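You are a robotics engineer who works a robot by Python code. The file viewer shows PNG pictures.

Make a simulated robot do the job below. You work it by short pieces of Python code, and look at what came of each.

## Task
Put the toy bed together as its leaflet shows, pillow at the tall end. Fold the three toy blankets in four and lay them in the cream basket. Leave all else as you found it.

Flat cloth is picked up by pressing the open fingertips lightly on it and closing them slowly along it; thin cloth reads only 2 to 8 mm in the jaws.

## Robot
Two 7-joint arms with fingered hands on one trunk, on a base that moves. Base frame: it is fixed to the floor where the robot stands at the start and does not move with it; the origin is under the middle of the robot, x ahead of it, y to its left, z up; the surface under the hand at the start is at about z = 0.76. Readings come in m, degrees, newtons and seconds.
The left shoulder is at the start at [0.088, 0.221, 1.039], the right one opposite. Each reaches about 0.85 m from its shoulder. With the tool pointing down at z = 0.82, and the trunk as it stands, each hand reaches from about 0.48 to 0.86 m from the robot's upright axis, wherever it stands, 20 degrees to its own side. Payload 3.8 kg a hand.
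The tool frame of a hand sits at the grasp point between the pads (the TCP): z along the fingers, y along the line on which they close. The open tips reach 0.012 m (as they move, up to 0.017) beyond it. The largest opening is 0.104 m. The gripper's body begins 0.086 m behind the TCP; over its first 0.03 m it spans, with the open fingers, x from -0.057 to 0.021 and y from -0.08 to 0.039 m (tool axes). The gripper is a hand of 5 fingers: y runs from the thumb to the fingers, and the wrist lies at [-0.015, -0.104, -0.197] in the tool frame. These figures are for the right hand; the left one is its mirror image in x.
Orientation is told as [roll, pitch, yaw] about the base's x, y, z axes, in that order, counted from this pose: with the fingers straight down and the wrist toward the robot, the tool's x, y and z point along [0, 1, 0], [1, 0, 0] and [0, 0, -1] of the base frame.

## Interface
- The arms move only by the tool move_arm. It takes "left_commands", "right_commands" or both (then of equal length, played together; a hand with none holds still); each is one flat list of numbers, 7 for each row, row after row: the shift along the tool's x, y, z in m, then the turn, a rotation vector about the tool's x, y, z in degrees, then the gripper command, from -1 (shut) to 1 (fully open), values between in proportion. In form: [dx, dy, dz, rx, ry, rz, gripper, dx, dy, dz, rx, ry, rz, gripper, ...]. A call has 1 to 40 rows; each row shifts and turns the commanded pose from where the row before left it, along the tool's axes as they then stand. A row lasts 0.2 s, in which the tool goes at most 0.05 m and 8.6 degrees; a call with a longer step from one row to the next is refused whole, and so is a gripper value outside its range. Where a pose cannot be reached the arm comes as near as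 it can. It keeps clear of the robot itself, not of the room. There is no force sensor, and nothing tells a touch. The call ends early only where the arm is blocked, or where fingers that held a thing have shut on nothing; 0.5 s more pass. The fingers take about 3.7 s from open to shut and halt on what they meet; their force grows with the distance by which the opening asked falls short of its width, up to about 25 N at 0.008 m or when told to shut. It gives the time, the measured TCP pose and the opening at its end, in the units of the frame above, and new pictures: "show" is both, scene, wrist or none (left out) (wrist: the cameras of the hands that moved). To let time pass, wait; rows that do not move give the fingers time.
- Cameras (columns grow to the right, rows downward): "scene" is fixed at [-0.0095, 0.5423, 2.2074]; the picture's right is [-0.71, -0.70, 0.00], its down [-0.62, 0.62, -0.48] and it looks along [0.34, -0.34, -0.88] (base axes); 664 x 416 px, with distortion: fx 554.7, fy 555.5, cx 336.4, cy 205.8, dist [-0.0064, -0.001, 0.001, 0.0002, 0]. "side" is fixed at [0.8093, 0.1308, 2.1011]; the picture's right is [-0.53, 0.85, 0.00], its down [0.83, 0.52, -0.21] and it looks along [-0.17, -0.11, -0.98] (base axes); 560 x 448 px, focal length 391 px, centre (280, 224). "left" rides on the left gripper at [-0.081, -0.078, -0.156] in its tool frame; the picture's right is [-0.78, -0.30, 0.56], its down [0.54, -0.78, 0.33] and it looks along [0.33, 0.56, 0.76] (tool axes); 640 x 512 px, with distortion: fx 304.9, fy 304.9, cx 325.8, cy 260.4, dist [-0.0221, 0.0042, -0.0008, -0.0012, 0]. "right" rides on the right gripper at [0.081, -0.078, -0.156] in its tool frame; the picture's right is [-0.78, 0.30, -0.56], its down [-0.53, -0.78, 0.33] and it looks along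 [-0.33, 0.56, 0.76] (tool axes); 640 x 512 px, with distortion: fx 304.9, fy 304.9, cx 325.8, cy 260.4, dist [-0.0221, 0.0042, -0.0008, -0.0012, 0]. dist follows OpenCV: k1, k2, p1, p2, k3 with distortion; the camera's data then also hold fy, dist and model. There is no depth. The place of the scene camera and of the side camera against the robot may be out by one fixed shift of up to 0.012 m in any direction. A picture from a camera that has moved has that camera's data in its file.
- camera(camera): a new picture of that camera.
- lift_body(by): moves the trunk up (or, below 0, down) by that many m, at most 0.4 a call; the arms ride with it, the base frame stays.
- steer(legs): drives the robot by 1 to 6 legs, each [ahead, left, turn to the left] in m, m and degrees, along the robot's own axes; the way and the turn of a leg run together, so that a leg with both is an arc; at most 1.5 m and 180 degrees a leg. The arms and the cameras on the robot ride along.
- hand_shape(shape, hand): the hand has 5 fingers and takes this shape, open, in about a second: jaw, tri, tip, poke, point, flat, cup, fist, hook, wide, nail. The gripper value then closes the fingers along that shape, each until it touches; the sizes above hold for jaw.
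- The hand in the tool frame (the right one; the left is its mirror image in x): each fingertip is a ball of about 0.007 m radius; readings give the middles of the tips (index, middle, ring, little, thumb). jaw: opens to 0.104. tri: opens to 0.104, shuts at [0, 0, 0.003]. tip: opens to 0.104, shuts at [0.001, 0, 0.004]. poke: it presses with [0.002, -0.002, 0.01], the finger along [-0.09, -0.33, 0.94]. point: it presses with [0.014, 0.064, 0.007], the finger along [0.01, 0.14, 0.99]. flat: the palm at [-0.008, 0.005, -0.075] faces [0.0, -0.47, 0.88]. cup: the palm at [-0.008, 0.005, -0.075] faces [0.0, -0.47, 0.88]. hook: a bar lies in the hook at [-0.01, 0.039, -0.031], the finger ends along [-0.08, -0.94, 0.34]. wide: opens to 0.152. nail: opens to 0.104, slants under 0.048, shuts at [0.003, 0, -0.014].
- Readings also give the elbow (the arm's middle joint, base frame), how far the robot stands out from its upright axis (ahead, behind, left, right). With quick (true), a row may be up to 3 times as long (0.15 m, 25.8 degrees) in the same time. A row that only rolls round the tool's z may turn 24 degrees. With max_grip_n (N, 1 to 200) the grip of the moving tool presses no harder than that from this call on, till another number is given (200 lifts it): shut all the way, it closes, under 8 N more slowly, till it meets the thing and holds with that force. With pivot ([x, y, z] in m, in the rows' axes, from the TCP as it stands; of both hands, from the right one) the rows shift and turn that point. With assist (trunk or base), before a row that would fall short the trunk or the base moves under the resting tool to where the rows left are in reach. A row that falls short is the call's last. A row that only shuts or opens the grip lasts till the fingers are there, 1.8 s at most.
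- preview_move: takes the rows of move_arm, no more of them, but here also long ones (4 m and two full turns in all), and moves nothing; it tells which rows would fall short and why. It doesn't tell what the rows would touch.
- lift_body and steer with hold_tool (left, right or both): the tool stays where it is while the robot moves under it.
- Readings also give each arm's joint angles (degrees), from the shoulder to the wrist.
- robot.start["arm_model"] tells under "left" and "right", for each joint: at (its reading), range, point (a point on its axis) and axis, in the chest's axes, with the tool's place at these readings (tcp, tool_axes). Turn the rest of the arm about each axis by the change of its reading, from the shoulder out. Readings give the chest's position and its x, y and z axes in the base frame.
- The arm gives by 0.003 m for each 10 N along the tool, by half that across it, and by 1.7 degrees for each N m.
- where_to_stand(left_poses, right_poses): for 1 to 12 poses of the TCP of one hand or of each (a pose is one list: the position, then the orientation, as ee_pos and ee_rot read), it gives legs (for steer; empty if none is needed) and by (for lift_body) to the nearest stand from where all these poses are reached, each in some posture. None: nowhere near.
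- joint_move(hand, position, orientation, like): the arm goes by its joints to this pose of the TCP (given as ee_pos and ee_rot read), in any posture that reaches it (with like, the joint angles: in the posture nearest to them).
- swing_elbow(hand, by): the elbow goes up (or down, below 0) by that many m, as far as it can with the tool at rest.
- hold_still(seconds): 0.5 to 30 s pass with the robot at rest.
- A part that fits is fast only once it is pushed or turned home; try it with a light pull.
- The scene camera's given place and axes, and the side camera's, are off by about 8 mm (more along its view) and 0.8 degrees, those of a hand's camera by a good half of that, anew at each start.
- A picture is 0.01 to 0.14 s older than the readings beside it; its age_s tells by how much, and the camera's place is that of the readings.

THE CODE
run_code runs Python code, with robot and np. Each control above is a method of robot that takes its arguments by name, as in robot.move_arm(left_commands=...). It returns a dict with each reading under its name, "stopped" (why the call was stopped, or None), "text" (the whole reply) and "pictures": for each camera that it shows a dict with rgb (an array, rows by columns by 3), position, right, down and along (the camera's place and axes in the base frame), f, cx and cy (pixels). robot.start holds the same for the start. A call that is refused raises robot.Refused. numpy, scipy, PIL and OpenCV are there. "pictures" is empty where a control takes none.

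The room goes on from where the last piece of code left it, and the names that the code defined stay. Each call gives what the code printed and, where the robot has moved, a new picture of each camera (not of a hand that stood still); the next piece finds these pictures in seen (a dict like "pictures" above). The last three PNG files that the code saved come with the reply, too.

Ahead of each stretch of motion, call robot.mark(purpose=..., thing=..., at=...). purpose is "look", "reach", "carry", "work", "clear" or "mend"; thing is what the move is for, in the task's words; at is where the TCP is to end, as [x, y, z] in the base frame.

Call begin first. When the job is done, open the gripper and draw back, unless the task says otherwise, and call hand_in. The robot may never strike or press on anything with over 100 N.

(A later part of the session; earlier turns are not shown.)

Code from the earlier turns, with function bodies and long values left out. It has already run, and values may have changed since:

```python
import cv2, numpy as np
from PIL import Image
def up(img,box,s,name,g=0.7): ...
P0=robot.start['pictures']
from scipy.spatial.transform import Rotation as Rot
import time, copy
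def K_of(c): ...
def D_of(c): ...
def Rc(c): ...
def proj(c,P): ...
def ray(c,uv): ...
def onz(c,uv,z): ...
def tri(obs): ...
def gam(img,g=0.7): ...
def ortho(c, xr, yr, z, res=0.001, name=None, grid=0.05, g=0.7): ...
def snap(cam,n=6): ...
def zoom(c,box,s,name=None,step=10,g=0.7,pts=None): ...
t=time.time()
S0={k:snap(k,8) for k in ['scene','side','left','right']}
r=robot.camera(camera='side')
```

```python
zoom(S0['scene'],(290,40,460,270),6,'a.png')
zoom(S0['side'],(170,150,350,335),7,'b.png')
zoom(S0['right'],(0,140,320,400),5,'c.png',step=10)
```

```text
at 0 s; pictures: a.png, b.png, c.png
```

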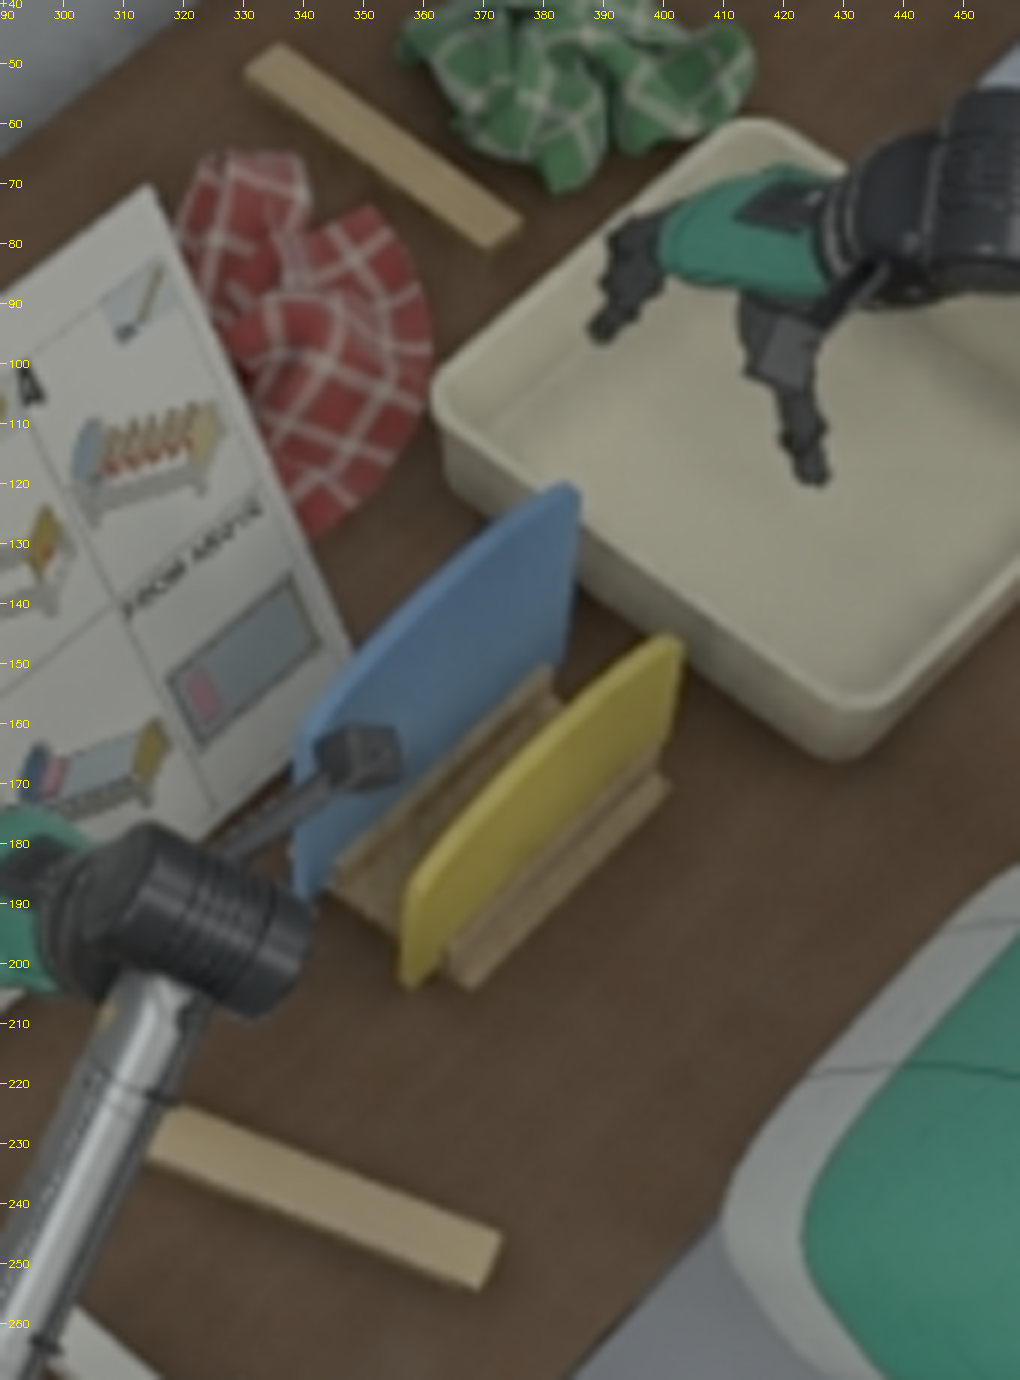

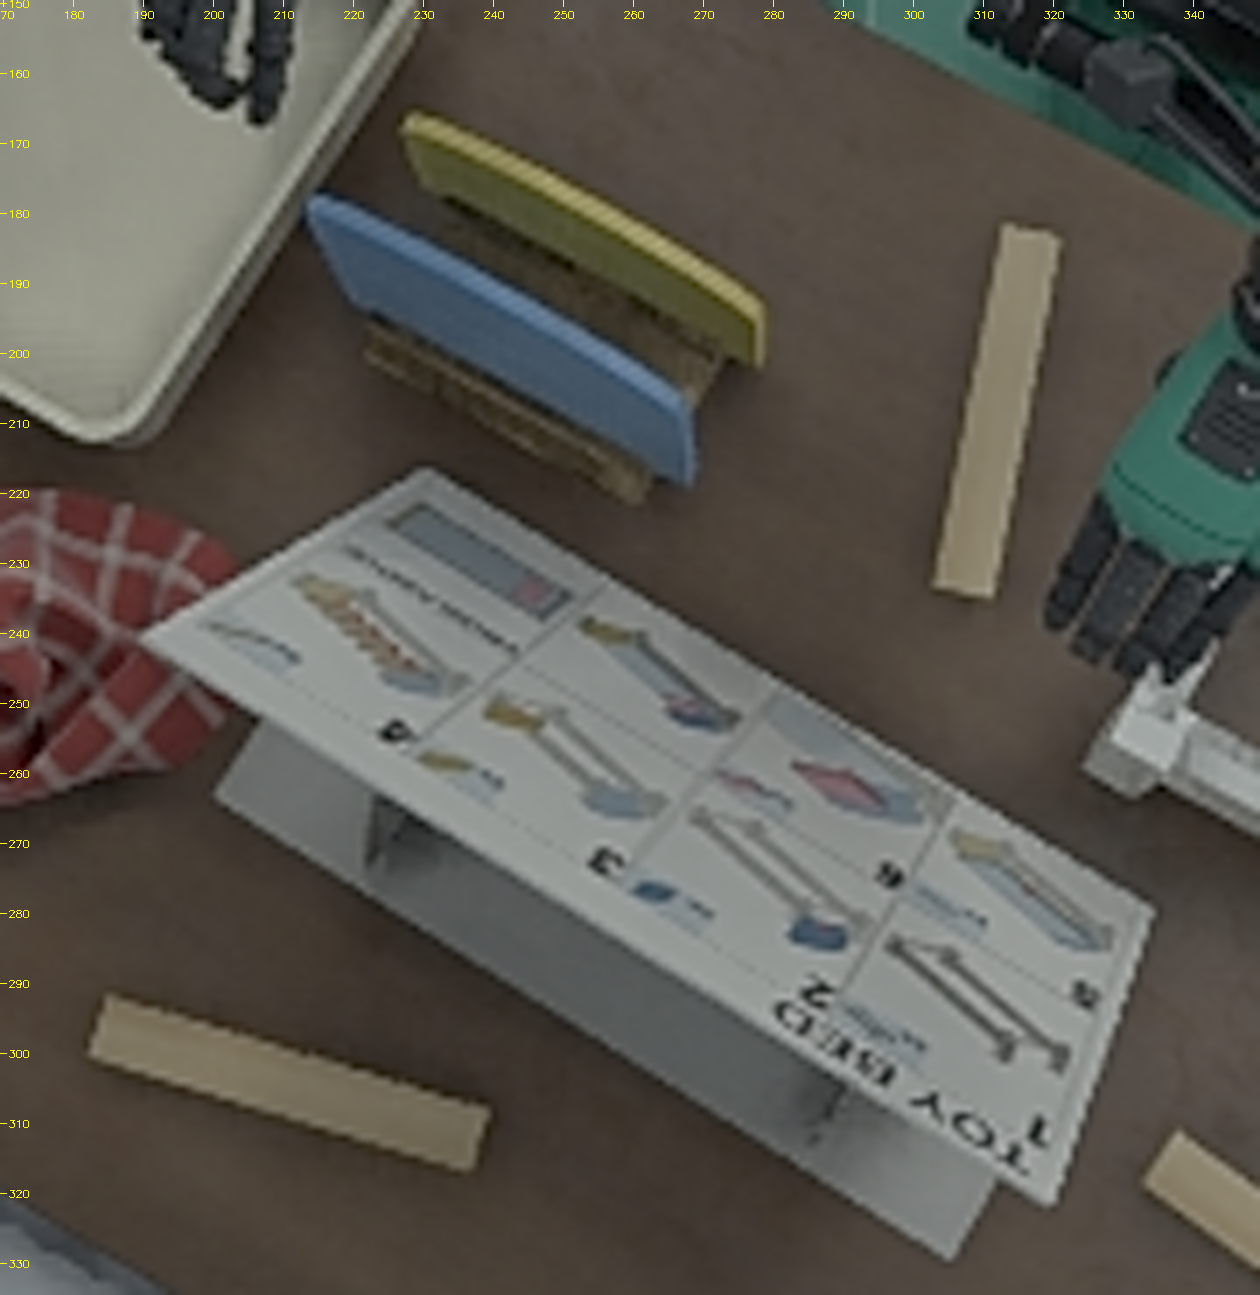

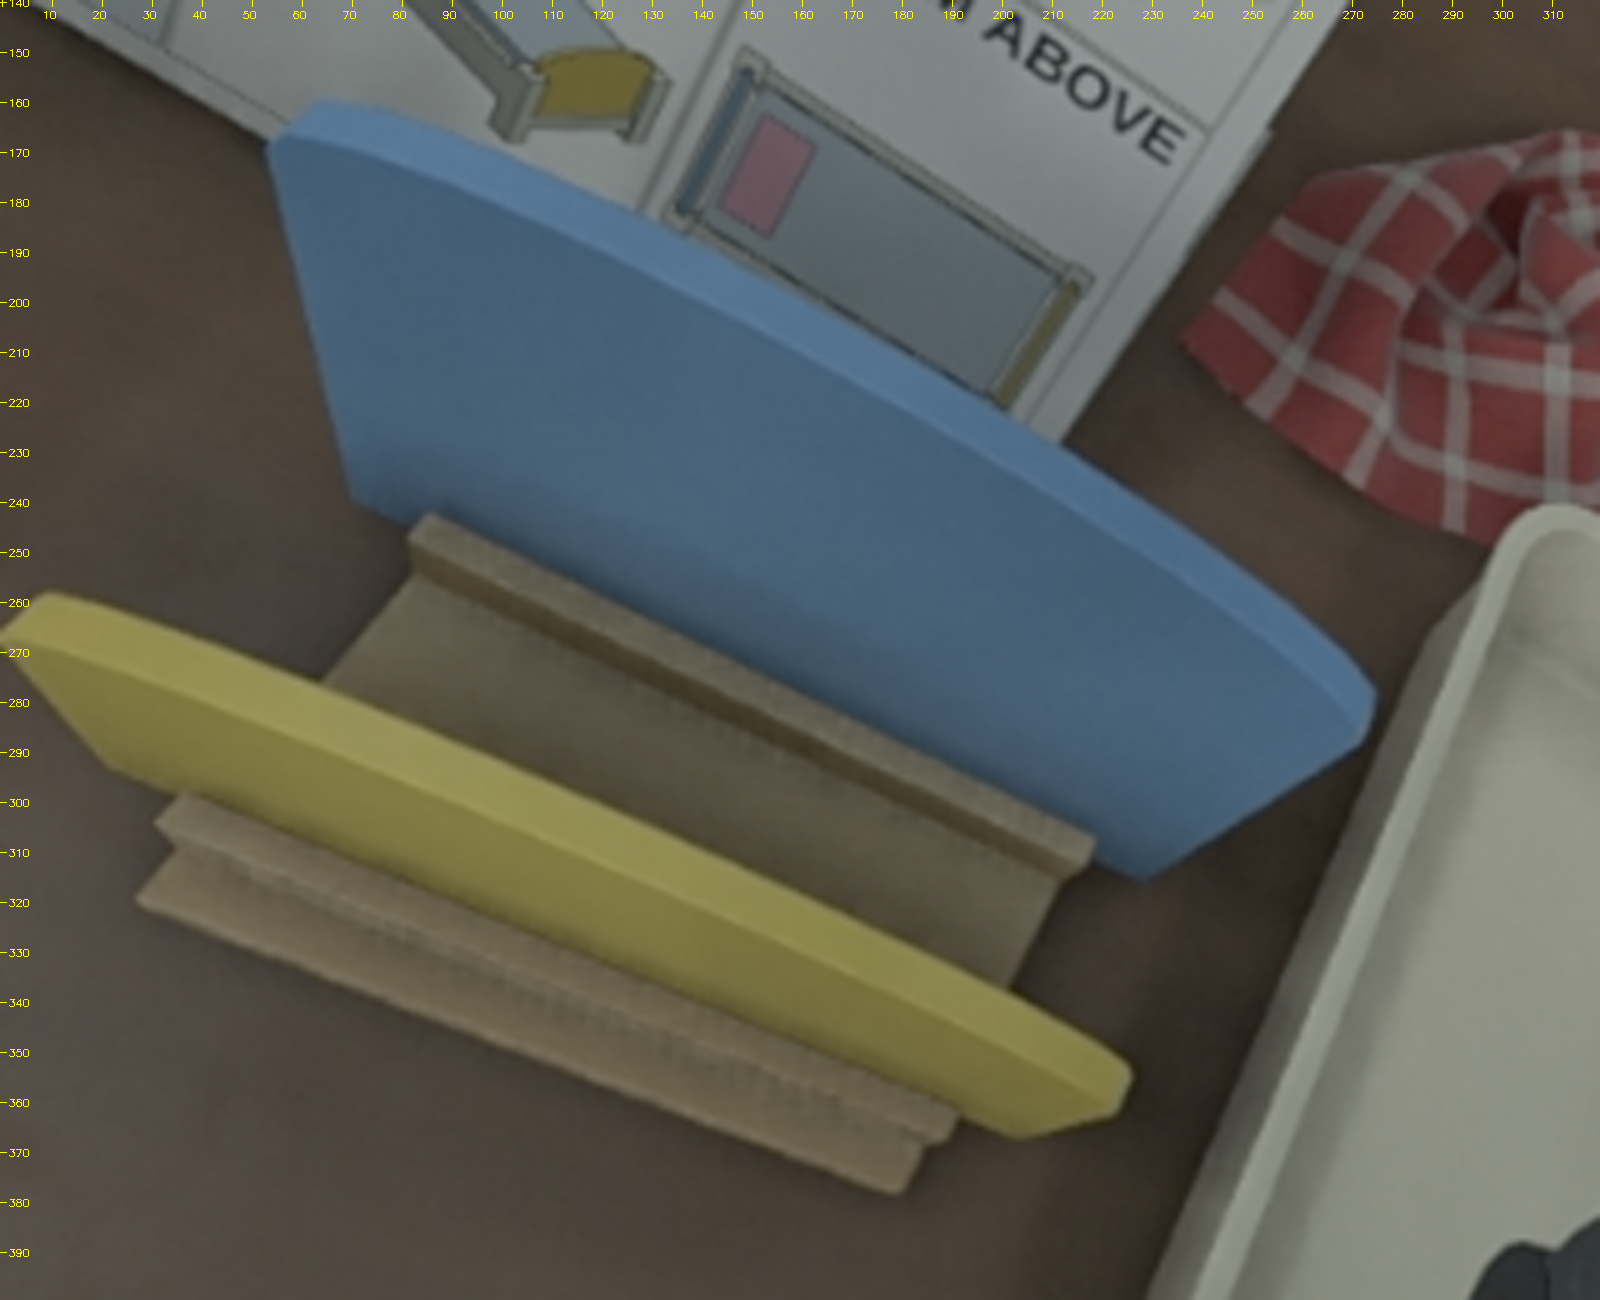

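```python
from scipy.optimize import least_squares
def Z(px,py,x0,y0,s): return (x0+px/s-0.5,y0+py/s-0.5)
sA=lambda x,y:Z(x,y,180,50,6); sB=lambda x,y:Z(x,y,130,210,6); sC=lambda x,y:Z(x,y,290,40,6)
dA=lambda x,y:Z(x,y,310,180,7); dB=lambda x,y:Z(x,y,170,150,7)
lA=lambda x,y:Z(x,y,160,0,3); lB=lambda x,y:Z(x,y,130,280,4)
rA=lambda x,y:Z(x,y,0,0,3); rB=lambda x,y:Z(x,y,0,140,5)
obs={
'leafTL':{'scene':sA(94,667),'side':dB(1053,1206),'left':lA(44,487)},
'leafTR':{'scene':sA(808,124),'side':dB(137,638),'right':rA(999,130)},
'leafBL':{'scene':sA(416,1160),'side':dB(1157,910)},
'leafBack':{'scene':sA(160,913),'side':dB(952,1260)},
'leafX34':{'scene':sA(781,543),'left':lA(975,263),'right':rA(487,326),'side':dB(520,648)},
'leafX23':{'scene':sA(622,660),'left':lA(731,452),'right':rA(194,120)},
'slatCn1':{'scene':sC(503,1236),'side':dB(1003,224)},
'slatCn2':{'scene':sC(478,1289),'side':dB(1061,233)},
'slatCf1':{'side':dB(934,588),'left':lB(1360,84)},
'slatCf2':{'side':dB(993,599),'left':lB(1292,162)},
'slatL1':{'scene':sB(466,119),'side':dA(162,972)},
'footFa':{'scene':sB(858,70),'left':lB(857,93),'side':dA(130,528)},
'footFb':{'scene':sB(810,113),'left':lB(775,150),'side':dA(185,562)},
'headFa':{'scene':sB(135,660),'side':dA(963,968)},
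'headFb':{'scene':sB(73,715),'side':dA(1027,1005)},
'headNb':{'scene':sB(484,1152),'side':dA(1253,517)},
'headNa':{'scene':sB(545,1095),'side':dA(1193,481)},
'standNL':{'scene':sC(472,990),'right':rB(135,900)},
'standNR':{'scene':sC(673,788),'right':rB(898,1192)},
'blueTRfar':{'scene':sC(564,481),'side':dB(306,208),'right':rB(1378,692)},
'blueTRnear':{'scene':sC(581,497),'side':dB(316,192),'right':rB(1362,742)},
'yelTRfar':{'scene':sC(668,632),'side':dB(400,127),'right':rB(1133,1075)},
'yelTRnear':{'scene':sC(684,648),'side':dB(410,111),'right':rB(1116,1112)},
}
for k,o in obs.items():
    p,e=tri([(S0[c],uv) for c,uv in o.items()]); print(k,p.round(4),e)
zoom(S0['scene'],(90,190,230,300),8,'a.png')
zoom(S0['side'],(0,30,200,280),6,'b.png')
zoom(S0['scene'],(320,0,590,130),6,'c.png')
```

```text
leafTL [0.7899 0.2417 1.0238] [[1.2, 0.3], [-0.9, 0.9], [-2.3, 1.4]]
leafTR [ 0.792  -0.178   1.0266] [[-0.1, 0.3], [0.2, 0.1], [1.6, 0.2]]
leafBL [0.6362 0.2426 0.7663] [[0.8, -0.2], [0.4, 0.6]]
leafBack [0.8287 0.2437 0.7654] [[0.7, -0.2], [0.3, 0.6]]
leafX34 [ 0.7031 -0.0708  0.8923] [[0.8, -0.8], [-1.5, 5.0], [0.3, -2.2], [-0.3, -0.1]]
leafX23 [0.706  0.0281 0.8892] [[1.6, 0.1], [-2.8, 4.7], [5.5, -2.1]]
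slatCn1 [ 3.783e-01 -7.000e-04  7.664e-01] [[0.5, -0.2], [0.2, 0.3]]
slatCn2 [0.3675 0.0275 0.7678] [[0.7, -0.3], [0.3, 0.5]]
slatCf1 [0.5594 0.0615 0.7731] [[-1.5, -0.6], [-3.8, 2.9]]
slatCf2 [0.5488 0.0896 0.7709] [[-1.4, -0.4], [-3.0, 2.8]]
slatL1 [0.7506 0.3006 0.7733] [[0.8, -0.2], [0.4, 0.6]]
footFa [0.5961 0.1739 0.8635] [[1.0, -0.6], [-2.2, 3.8], [-0.9, 0.8]]
footFb [0.5955 0.204  0.8628] [[0.9, -0.4], [-1.4, 2.6], [-0.6, 0.8]]
headFa [0.5778 0.567  0.9213] [[1.7, -0.3], [0.9, 1.1]]
headFb [0.5771 0.5971 0.9208] [[1.8, -0.4], [1.0, 1.2]]
headNb [0.3372 0.5887 0.913 ] [[1.2, -0.4], [0.6, 0.7]]
headNa [0.3369 0.5596 0.913 ] [[1.3, -0.4], [0.6, 0.8]]
standNL [ 0.4786 -0.0869  0.7658] [[0.6, 0.3], [0.6, -1.9]]
standNR [ 0.4875 -0.2481  0.7614] [[0.7, 0.1], [-0.1, -2.0]]
blueTRfar [ 0.5885 -0.2587  0.916 ] [[0.7, -0.2], [-0.2, 0.3], [-1.4, -1.1]]
blueTRnear [ 0.5789 -0.2609  0.9111] [[0.7, -0.4], [-0.2, 0.2], [-2.2, -0.8]]
yelTRfar [ 0.5176 -0.2649  0.852 ] [[0.9, 0.3], [-0.1, -0.1], [-0.2, -2.9]]
yelTRnear [ 0.5083 -0.2659  0.8488] [[0.7, -0.1], [-0.1, 0.2], [-1.2, -1.2]]
at 0 s; pictures: a.png, b.png, c.png
```

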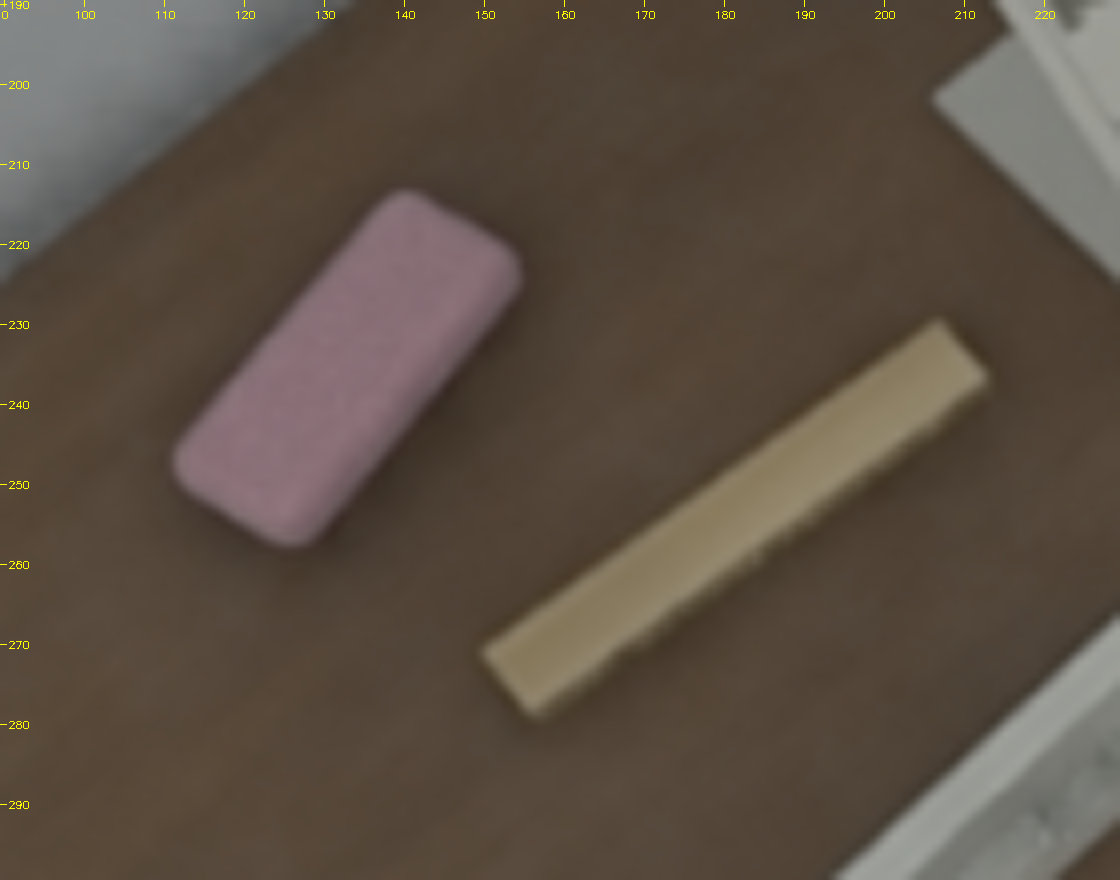

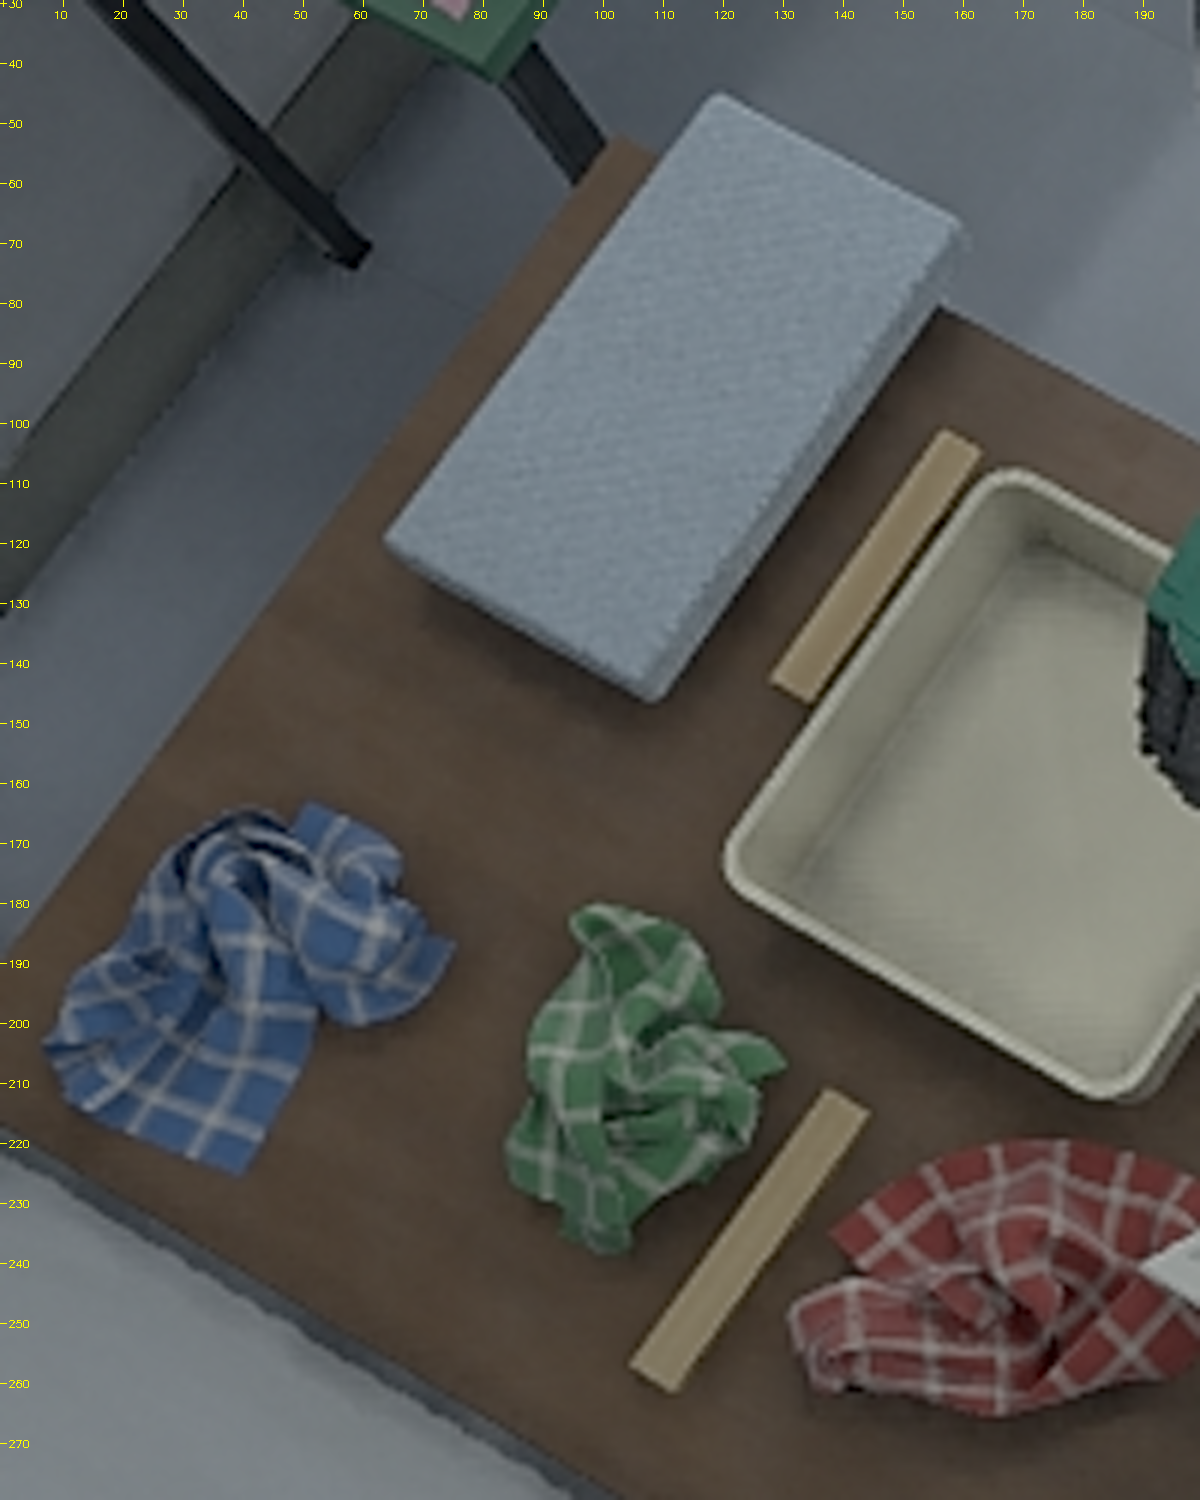

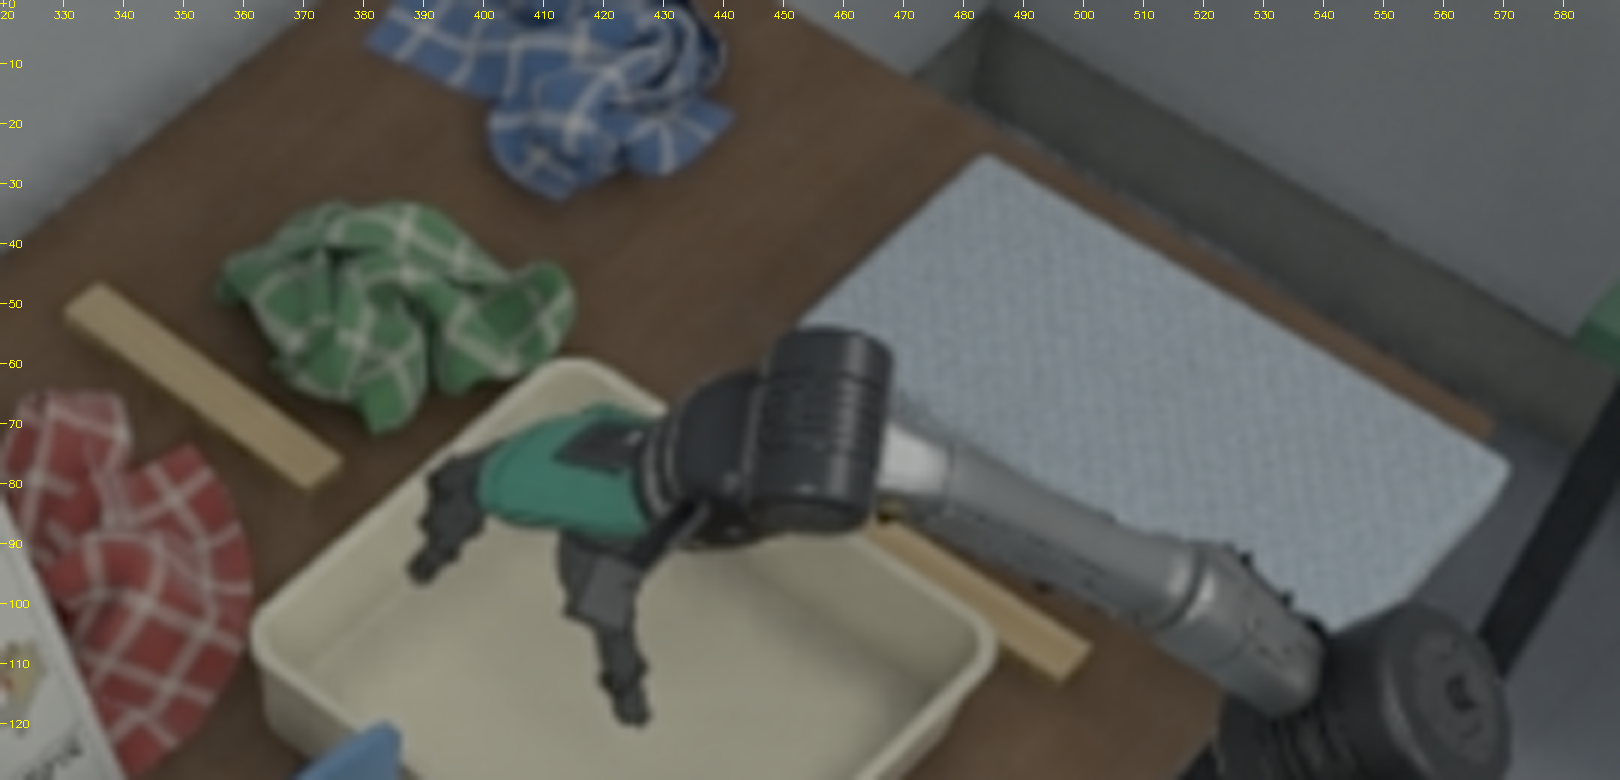

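```python
sD=lambda x,y:Z(x,y,320,0,6); dC=lambda x,y:Z(x,y,0,30,6); sE=lambda x,y:Z(x,y,90,190,8)
obs.update({
'slatG1':{'scene':sD(101,283),'side':dC(628,1363)},
'slatG2':{'scene':sD(342,462),'side':dC(825,1088)},
'slatB1':{'scene':sD(1092,648),'side':dC(944,428)},
'matFR':{'scene':sD(987,151),'side':dC(382,540)},
'matNR':{'scene':sD(1513,464),'side':dC(718,89)},
'blueCorner':{'scene':sD(365,42),'side':dC(243,1175)},
'blueCorner2':{'scene':sD(735,114),'side':dC(310,801)},
'redCorner':{'scene':sD(191,442),'side':dC(829,1237)},
'tableNR':{'scene':sD(1497,425),'side':dC(616,133)},
'redC2':{'right':rB(1178,340)},
'rThumb':{'scene':sC(812,470)},
'rIndex':{'scene':sC(603,330),'side':dB(263,110)},
'lIndex':{'side':dB(1058,615)},
})
obs.pop('redC2')
R0=np.array([[0,1,0],[1,0,0],[0,0,-1.]]).T
def rpy2R(rpy): return Rot.from_euler('xyz',rpy,degrees=True).as_matrix()@R0
def R2rpy(R): return Rot.from_matrix(R@R0.T).as_euler('xyz',degrees=True)
st=robot.start
def tipw(st,h,i): return np.array(st[h+'_ee_pos'])+rpy2R(st[h+'_ee_rot'])@np.array(st[h+'_fingertips'][i])
known={'rThumb':tipw(st,'right',4),'rIndex':tipw(st,'right',0),'lIndex':tipw(st,'left',0)}
def adj(c,d):
    c=dict(c); M=Rc(c)@Rot.from_rotvec(d[3:]).as_matrix().T
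    c['position']=np.array(c['position'])+d[:3]; c['right'],c['down'],c['along']=M; return c
cams=['scene','side','left','right']; names=list(obs)
p0=np.array([known[k] if k in known else tri([(S0[c],uv) for c,uv in obs[k].items()])[0] for k in names])
same=[['headFa','headFb','headNa','headNb'],['slatCn1','slatCn2','slatCf1','slatCf2','slatL1','slatG1','slatG2','slatB1'],['leafTL','leafTR'],['matFR','matNR'],['footFa','footFb'],['leafX34','leafX23']]
def res(x):
    cs={c:adj(S0[c],x[6*i:6*i+6]) for i,c in enumerate(cams)}
    P=dict(zip(names,x[24:].reshape(-1,3))); r=[]
    for k in names:
        for c,uv in obs[k].items(): r+=list((proj(cs[c],P[k])[0]-uv)/(0.4 if c in('scene','side') else 0.6)/(2 if k in known else 1))
        if k in known: r+=list((P[k]-known[k])/0.003)
    for g in same:
        z=np.array([P[k][2] for k in g]); r+=list((z-z.mean())/0.0005)
    for i,c in enumerate(cams):
        s=(0.008,0.008) if i<2 else (0.004,0.006)
        r+=list(x[6*i:6*i+3]/s[0])+list(x[6*i+3:6*i+6]/s[1])
    return np.array(r)
sol=least_squares(res,np.r_[np.zeros(24),p0.ravel()],loss='soft_l1',x_scale=0.001)
x=sol.x; DC={c:x[6*i:6*i+6] for i,c in enumerate(cams)}
for c in cams: print(c,(DC[c][:3]*1000).round(1),np.degrees(DC[c][3:]).round(2))
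C0={c:adj(S0[c],DC[c]) for c in cams}
PP=dict(zip(names,x[24:].reshape(-1,3)))
for k in names: print(k,PP[k].round(4),[np.round(proj(C0[c],PP[k])[0]-uv,1).tolist() for c,uv in obs[k].items()], (PP[k]-known[k]).round(4) if k in known else '')
for h in ['left','right']:
    im=zoom(S0[h],(200,180,460,480),4,None,20,pts=proj(S0[h],[tipw(st,h,i) for i in range(5)]))
    Image.fromarray(im).save(h+'.png')
```

```text
scene [ 2.3 -3.3 -8. ] [-0.29  0.19  0.37]
side [2.8 0.6 0.8] [-0.06  0.13  0.2 ]
left [-4.9  3.  -0.4] [ 0.56 -0.01 -0.19]
right [ 3.  -1.9 -2.4] [ 0.39 -0.02 -0.23]
leafTL [0.7864 0.2418 1.0244] [[-0.1, 0.1], [-0.0, -0.1], [-0.1, -0.1]] 
leafTR [ 0.7929 -0.1793  1.0245] [[-0.4, 0.1], [0.4, -0.0], [0.4, 0.2]] 
leafBL [0.634  0.2395 0.7638] [[0.0, -0.0], [0.0, 0.0]] 
leafBack [0.827  0.2413 0.7602] [[-0.1, 0.0], [-0.0, -0.1]] 
leafX34 [ 0.7043 -0.0716  0.8886] [[-0.2, -0.4], [0.2, -0.2], [-1.3, 0.3], [-0.2, 0.4]] 
leafX23 [0.7041 0.0276 0.8886] [[0.9, 0.4], [-0.1, 0.2], [0.4, -0.4]] 
slatCn1 [ 0.3777 -0.0043  0.7683] [[0.0, -0.0], [0.0, 0.0]] 
slatCn2 [0.3669 0.0236 0.7683] [[0.2, 0.0], [0.0, 0.3]] 
slatCf1 [0.557  0.063  0.7682] [[-0.4, -0.4], [-0.3, 0.1]] 
slatCf2 [0.5462 0.0917 0.7682] [[-0.2, -0.2], [-0.2, 0.0]] 
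slatL1 [0.7485 0.2979 0.7683] [[-0.1, 0.1], [-0.1, -0.0]] 
footFa [0.5925 0.1737 0.8675] [[-0.1, -0.3], [0.1, 0.2], [0.0, 0.0]] 
footFb [0.5912 0.204  0.8675] [[-0.2, -0.1], [0.3, -0.2], [0.6, -0.1]] 
headFa [0.5749 0.5642 0.9159] [[0.2, 0.3], [-0.2, 0.4]] 
headFb [0.574  0.5943 0.9159] [[0.3, 0.2], [-0.1, 0.4]] 
headNb [0.3337 0.5831 0.9157] [[-0.2, -0.2], [0.1, -0.4]] 
headNa [0.3336 0.5543 0.9157] [[-0.1, -0.2], [0.2, -0.3]] 
standNL [ 0.4797 -0.0885  0.7701] [[-0.4, -0.1], [-0.0, 0.3]] 
standNR [ 0.4875 -0.2472  0.7688] [[0.0, 0.0], [-0.0, -0.0]] 
blueTRfar [ 0.5893 -0.26    0.9165] [[0.4, -0.2], [0.0, 0.2], [-0.1, -0.0]] 
blueTRnear [ 0.5799 -0.2624  0.9124] [[0.4, -0.6], [-0.1, 0.2], [-0.4, -0.0]] 
yelTRfar [ 0.5178 -0.2655  0.8532] [[0.5, 0.8], [0.4, -0.1], [0.4, -0.5]] 
yelTRnear [ 0.5094 -0.2662  0.8518] [[0.0, -0.1], [0.2, 0.2], [0.1, 0.1]] 
slatG1 [ 0.9903 -0.4677  0.7683] [[0.1, -0.1], [0.1, 0.1]] 
slatG2 [ 0.7996 -0.469   0.7682] [[0.1, -0.4], [0.3, 0.1]] 
slatB1 [ 0.4206 -0.6613  0.7683] [[0.1, 0.2], [-0.2, 0.1]] 
matFR [ 0.6709 -0.8723  0.8159] [[-0.2, 0.0], [-0.0, -0.2]] 
matNR [ 0.3219 -0.8882  0.816 ] [[-0.1, 0.2], [-0.2, -0.1]] 
blueCorner [ 1.0234 -0.7289  0.7613] [[-0.1, 0.0], [-0.0, -0.1]] 
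blueCorner2 [ 0.8225 -0.8415  0.7637] [[-0.0, 0.0], [-0.0, -0.0]] 
redCorner [ 0.8693 -0.4163  0.768 ] [[-0.4, 0.2], [-0.2, -0.4]] 
tableNR [ 0.3599 -0.972   0.7541] [[0.1, -0.1], [0.1, 0.1]] 
rThumb [ 0.4658 -0.2716  1.0265] [[-0.2, 0.2]] [-0.0002 -0.0014  0.0008]
rIndex [ 0.5837 -0.2641  1.0257] [[-0.3, 0.5], [-0.2, -0.0]] [-0.0001 -0.0014  0.0014]
lIndex [0.5838 0.1235 0.9985] [[-0.5, -0.3]] [ 0.      0.0047 -0.    ]
at 0 s; pictures: left.png, right.png
```

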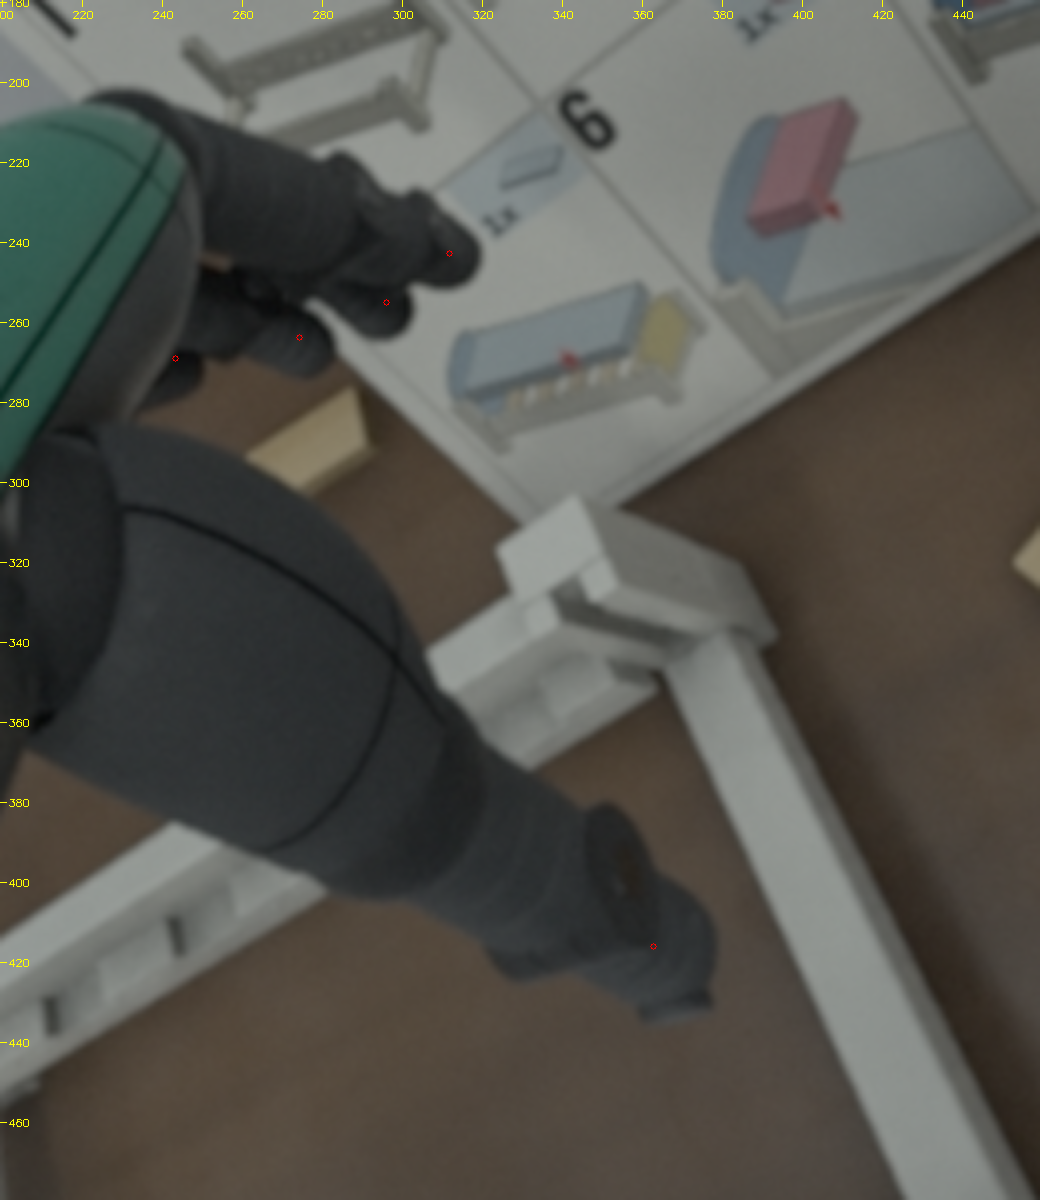

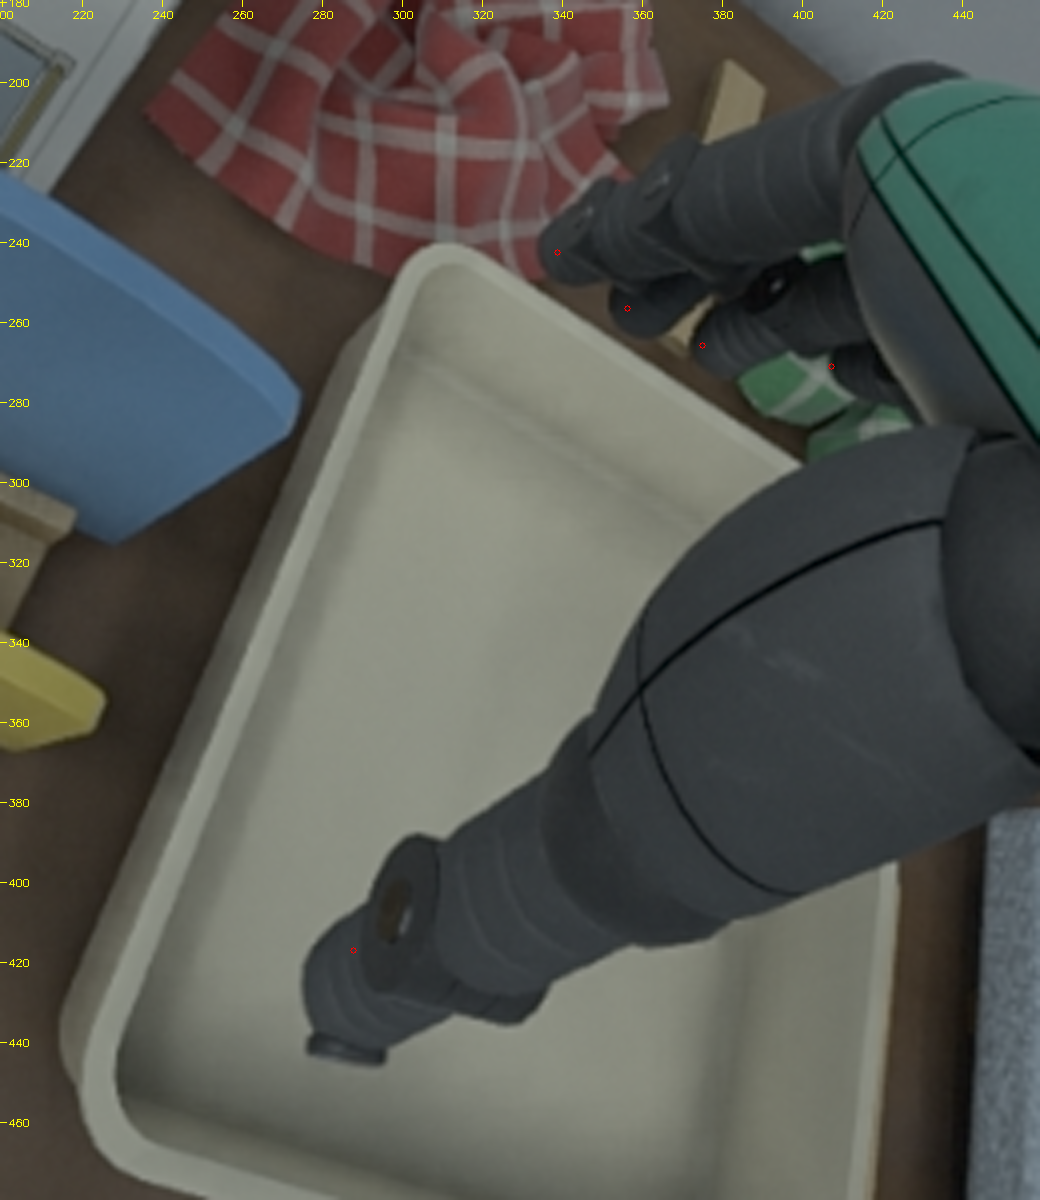

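```python
def Rz(a): a=np.radians(a); return np.array([[np.cos(a),-np.sin(a),0],[np.sin(a),np.cos(a),0],[0,0,1]])
def boxE(lo,hi):
    E=[];c=[lo,hi]
    for ax in range(3):
        for i in (0,1):
            for j in (0,1):
                a=[0]*3;b=[0]*3;o=[k for k in range(3) if k!=ax]
                a[ax]=lo[ax];b[ax]=hi[ax];a[o[0]]=b[o[0]]=c[i][o[0]];a[o[1]]=b[o[1]]=c[j][o[1]]
                E.append((a,b))
    return np.array(E,float)
def overlay(c,E,box,s,name=None,col=(255,0,0),g=0.7,step=20,al=0.5):
    im=zoom(c,box,s,None,step,g); ov=im.copy()
    for e in E:
        pts=proj(c,np.linspace(e[0],e[1],6))
        if pts.min()<-5e3: continue
        q=((pts-[box[0],box[1]]+.5)*s*16).astype(np.int32)
        cv2.polylines(ov,[q],False,col,1,cv2.LINE_AA,4)
    im=cv2.addWeighted(im,1-al,ov,al,0)
    if name: Image.fromarray(im).save(name)
    return im
def fitpts(model,x0,picks,prior=None):
    def r(x):
        out=[]
        for c,key,uv in picks: out+=list(proj(c,model(x,key))[0]-uv)
        if prior: out+=list(prior(x))
        return np.array(out)
    s=least_squares(r,x0,loss='soft_l1',x_scale='jac'); return s.x,r(s.x)
# board: x=[cx,cy,zb,yaw,lean,W,t,h]; key=(near-1/far+1,left+1/right-1,top)
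def bm(x,k): return np.array(x[:3])+Rz(x[3])@Rot.from_euler('y',x[4],degrees=True).as_matrix()@np.array([k[0]*x[6]/2,k[1]*x[5]/2,k[2]*x[7]])
Rr,Dd,Ss,Ll=C0['right'],C0['side'],C0['scene'],C0['left']
xb,e=fitpts(bm,[.58,-.16,.77,2.5,0,.2,.01,.14],[(Rr,(-1,1,1),rB(267,148)),(Rr,(1,1,1),rB(318,99)),(Rr,(-1,1,0),rB(352,497)),(Rr,(-1,-1,0),rB(1145,880)),(Rr,(-1,-1,1),rB(1362,742)),(Rr,(1,-1,1),rB(1378,692)),(Dd,(1,1,0),dB(692,488)),(Dd,(1,-1,0),dB(352,303)),(Dd,(1,-1,1),dB(306,208)),(Dd,(-1,1,1),dB(694,402)),(Ll,(-1,1,0),lA(1238,690)),(Ll,(1,1,0),lA(1220,672)),(Ss,(-1,-1,1),sC(581,497))])
print(xb.round(4),e.round(1))
xy,e=fitpts(bm,[.51,-.16,.77,2.5,0,.2,.01,.08],[(Rr,(-1,1,1),rB(-2,634)),(Rr,(1,1,1),rB(45,592)),(Rr,(-1,1,0),rB(108,767)),(Rr,(-1,-1,0),rB(1024,1140)),(Rr,(-1,-1,1),rB(1116,1112)),(Rr,(1,-1,1),rB(1133,1075)),(Dd,(1,1,0),dB(762,371)),(Dd,(1,-1,1),dB(400,127)),(Dd,(-1,1,1),dB(766,310)),(Ss,(-1,1,0),sC(413,990)),(Ss,(-1,-1,1),sC(684,648)),(Ll,(-1,1,0),lA(1415,842)),(Ll,(1,1,0),lA(1392,824))])
print(xy.round(4),e.round(1))
# top of the arches
for nm,x_,uvs in [('blue',xb,[rB(400,155),rB(600,228),rB(800,330),rB(1000,448),rB(1200,590)]),('yel',xy,[rB(200,685),rB(400,765),rB(600,858),rB(800,950)])]:
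    for uv in uvs:
        d=ray(Rr,uv)[0]; n=Rz(x_[3])@[1,0,0]; p0_=bm(x_,(-1,0,1)); t=(p0_-Rr['position'])@n/(d@n); print(nm,(Rr['position']+t*d).round(3))
# frame
FO=np.array([0.4628,0.3788,0]);FA=2.65;ZT=0.757
def F2W(p,FO_=None,FA_=None): return (FO if FO_ is None else FO_)+np.array(p)@Rz(FA if FA_ is None else FA_).T
def frameE():
    E=[]
    for s in(-1,1):
        for u,zt in((0.195,0.916),(-0.195,0.8675)):
            E+=list(boxE([s*0.102,u-.015,ZT],[s*0.12,u+.015,zt]))
            E+=list(boxE([s*0.09,u-.015,0.79],[s*0.102,u-.006,zt-0.002]))+list(boxE([s*0.09,u+.006,0.79],[s*0.102,u+.015,zt-0.002]))
        E+=list(boxE([s*0.098,-.18,0.79],[s*0.114,.18,0.845]))
    for u in(0.195,-.195): E+=list(boxE([-.09,u-.012,0.775],[.09,u+.012,0.795]))
    return np.array(E)
overlay(Ll,F2W(frameE()),(130,280,520,512),4,'a.png')
overlay(Ss,F2W(frameE()),(130,210,350,416),6,'b.png')
overlay(Dd,F2W(frameE()),(310,180,500,335),7,'c.png')
```

```text
[ 0.5787 -0.1637  0.7747  2.9214  0.5509  0.196   0.0106  0.1393] [ 0.1 -0.5 -0.2  0.7 -0.3  0.6 -0.3 -0.1 -0.3 -0.5  0.2  0.5 -0.5 -0.6
 -0.1 -0.7 -0.4  0.6 -0.7 -0.7  0.1  0.1 -1.6 -0.5  0.4 -0.8]
[ 0.5072 -0.1674  0.7747  2.5465  1.2498  0.1964  0.0081  0.0799] [ 0.7  0.2 -0.4  0.6 -0.5  0.1 -0.9  0.4  0.3 -0.1  0.3 -0.3 -0.3 -1.3
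  0.5 -0.3 -0.  -0.6  0.3 -1.   0.1 -0.5 -0.6  0.1 -0.5 -0.4]
blue [ 0.571 -0.086  0.933]
blue [ 0.572 -0.115  0.944]
blue [ 0.574 -0.145  0.947]
blue [ 0.575 -0.178  0.946]
blue [ 0.577 -0.218  0.937]
yel [ 0.502 -0.103  0.882]
yel [ 0.503 -0.132  0.888]
yel [ 0.505 -0.162  0.884]
yel [ 0.506 -0.197  0.879]
at 0 s; pictures: a.png, b.png, c.png
```

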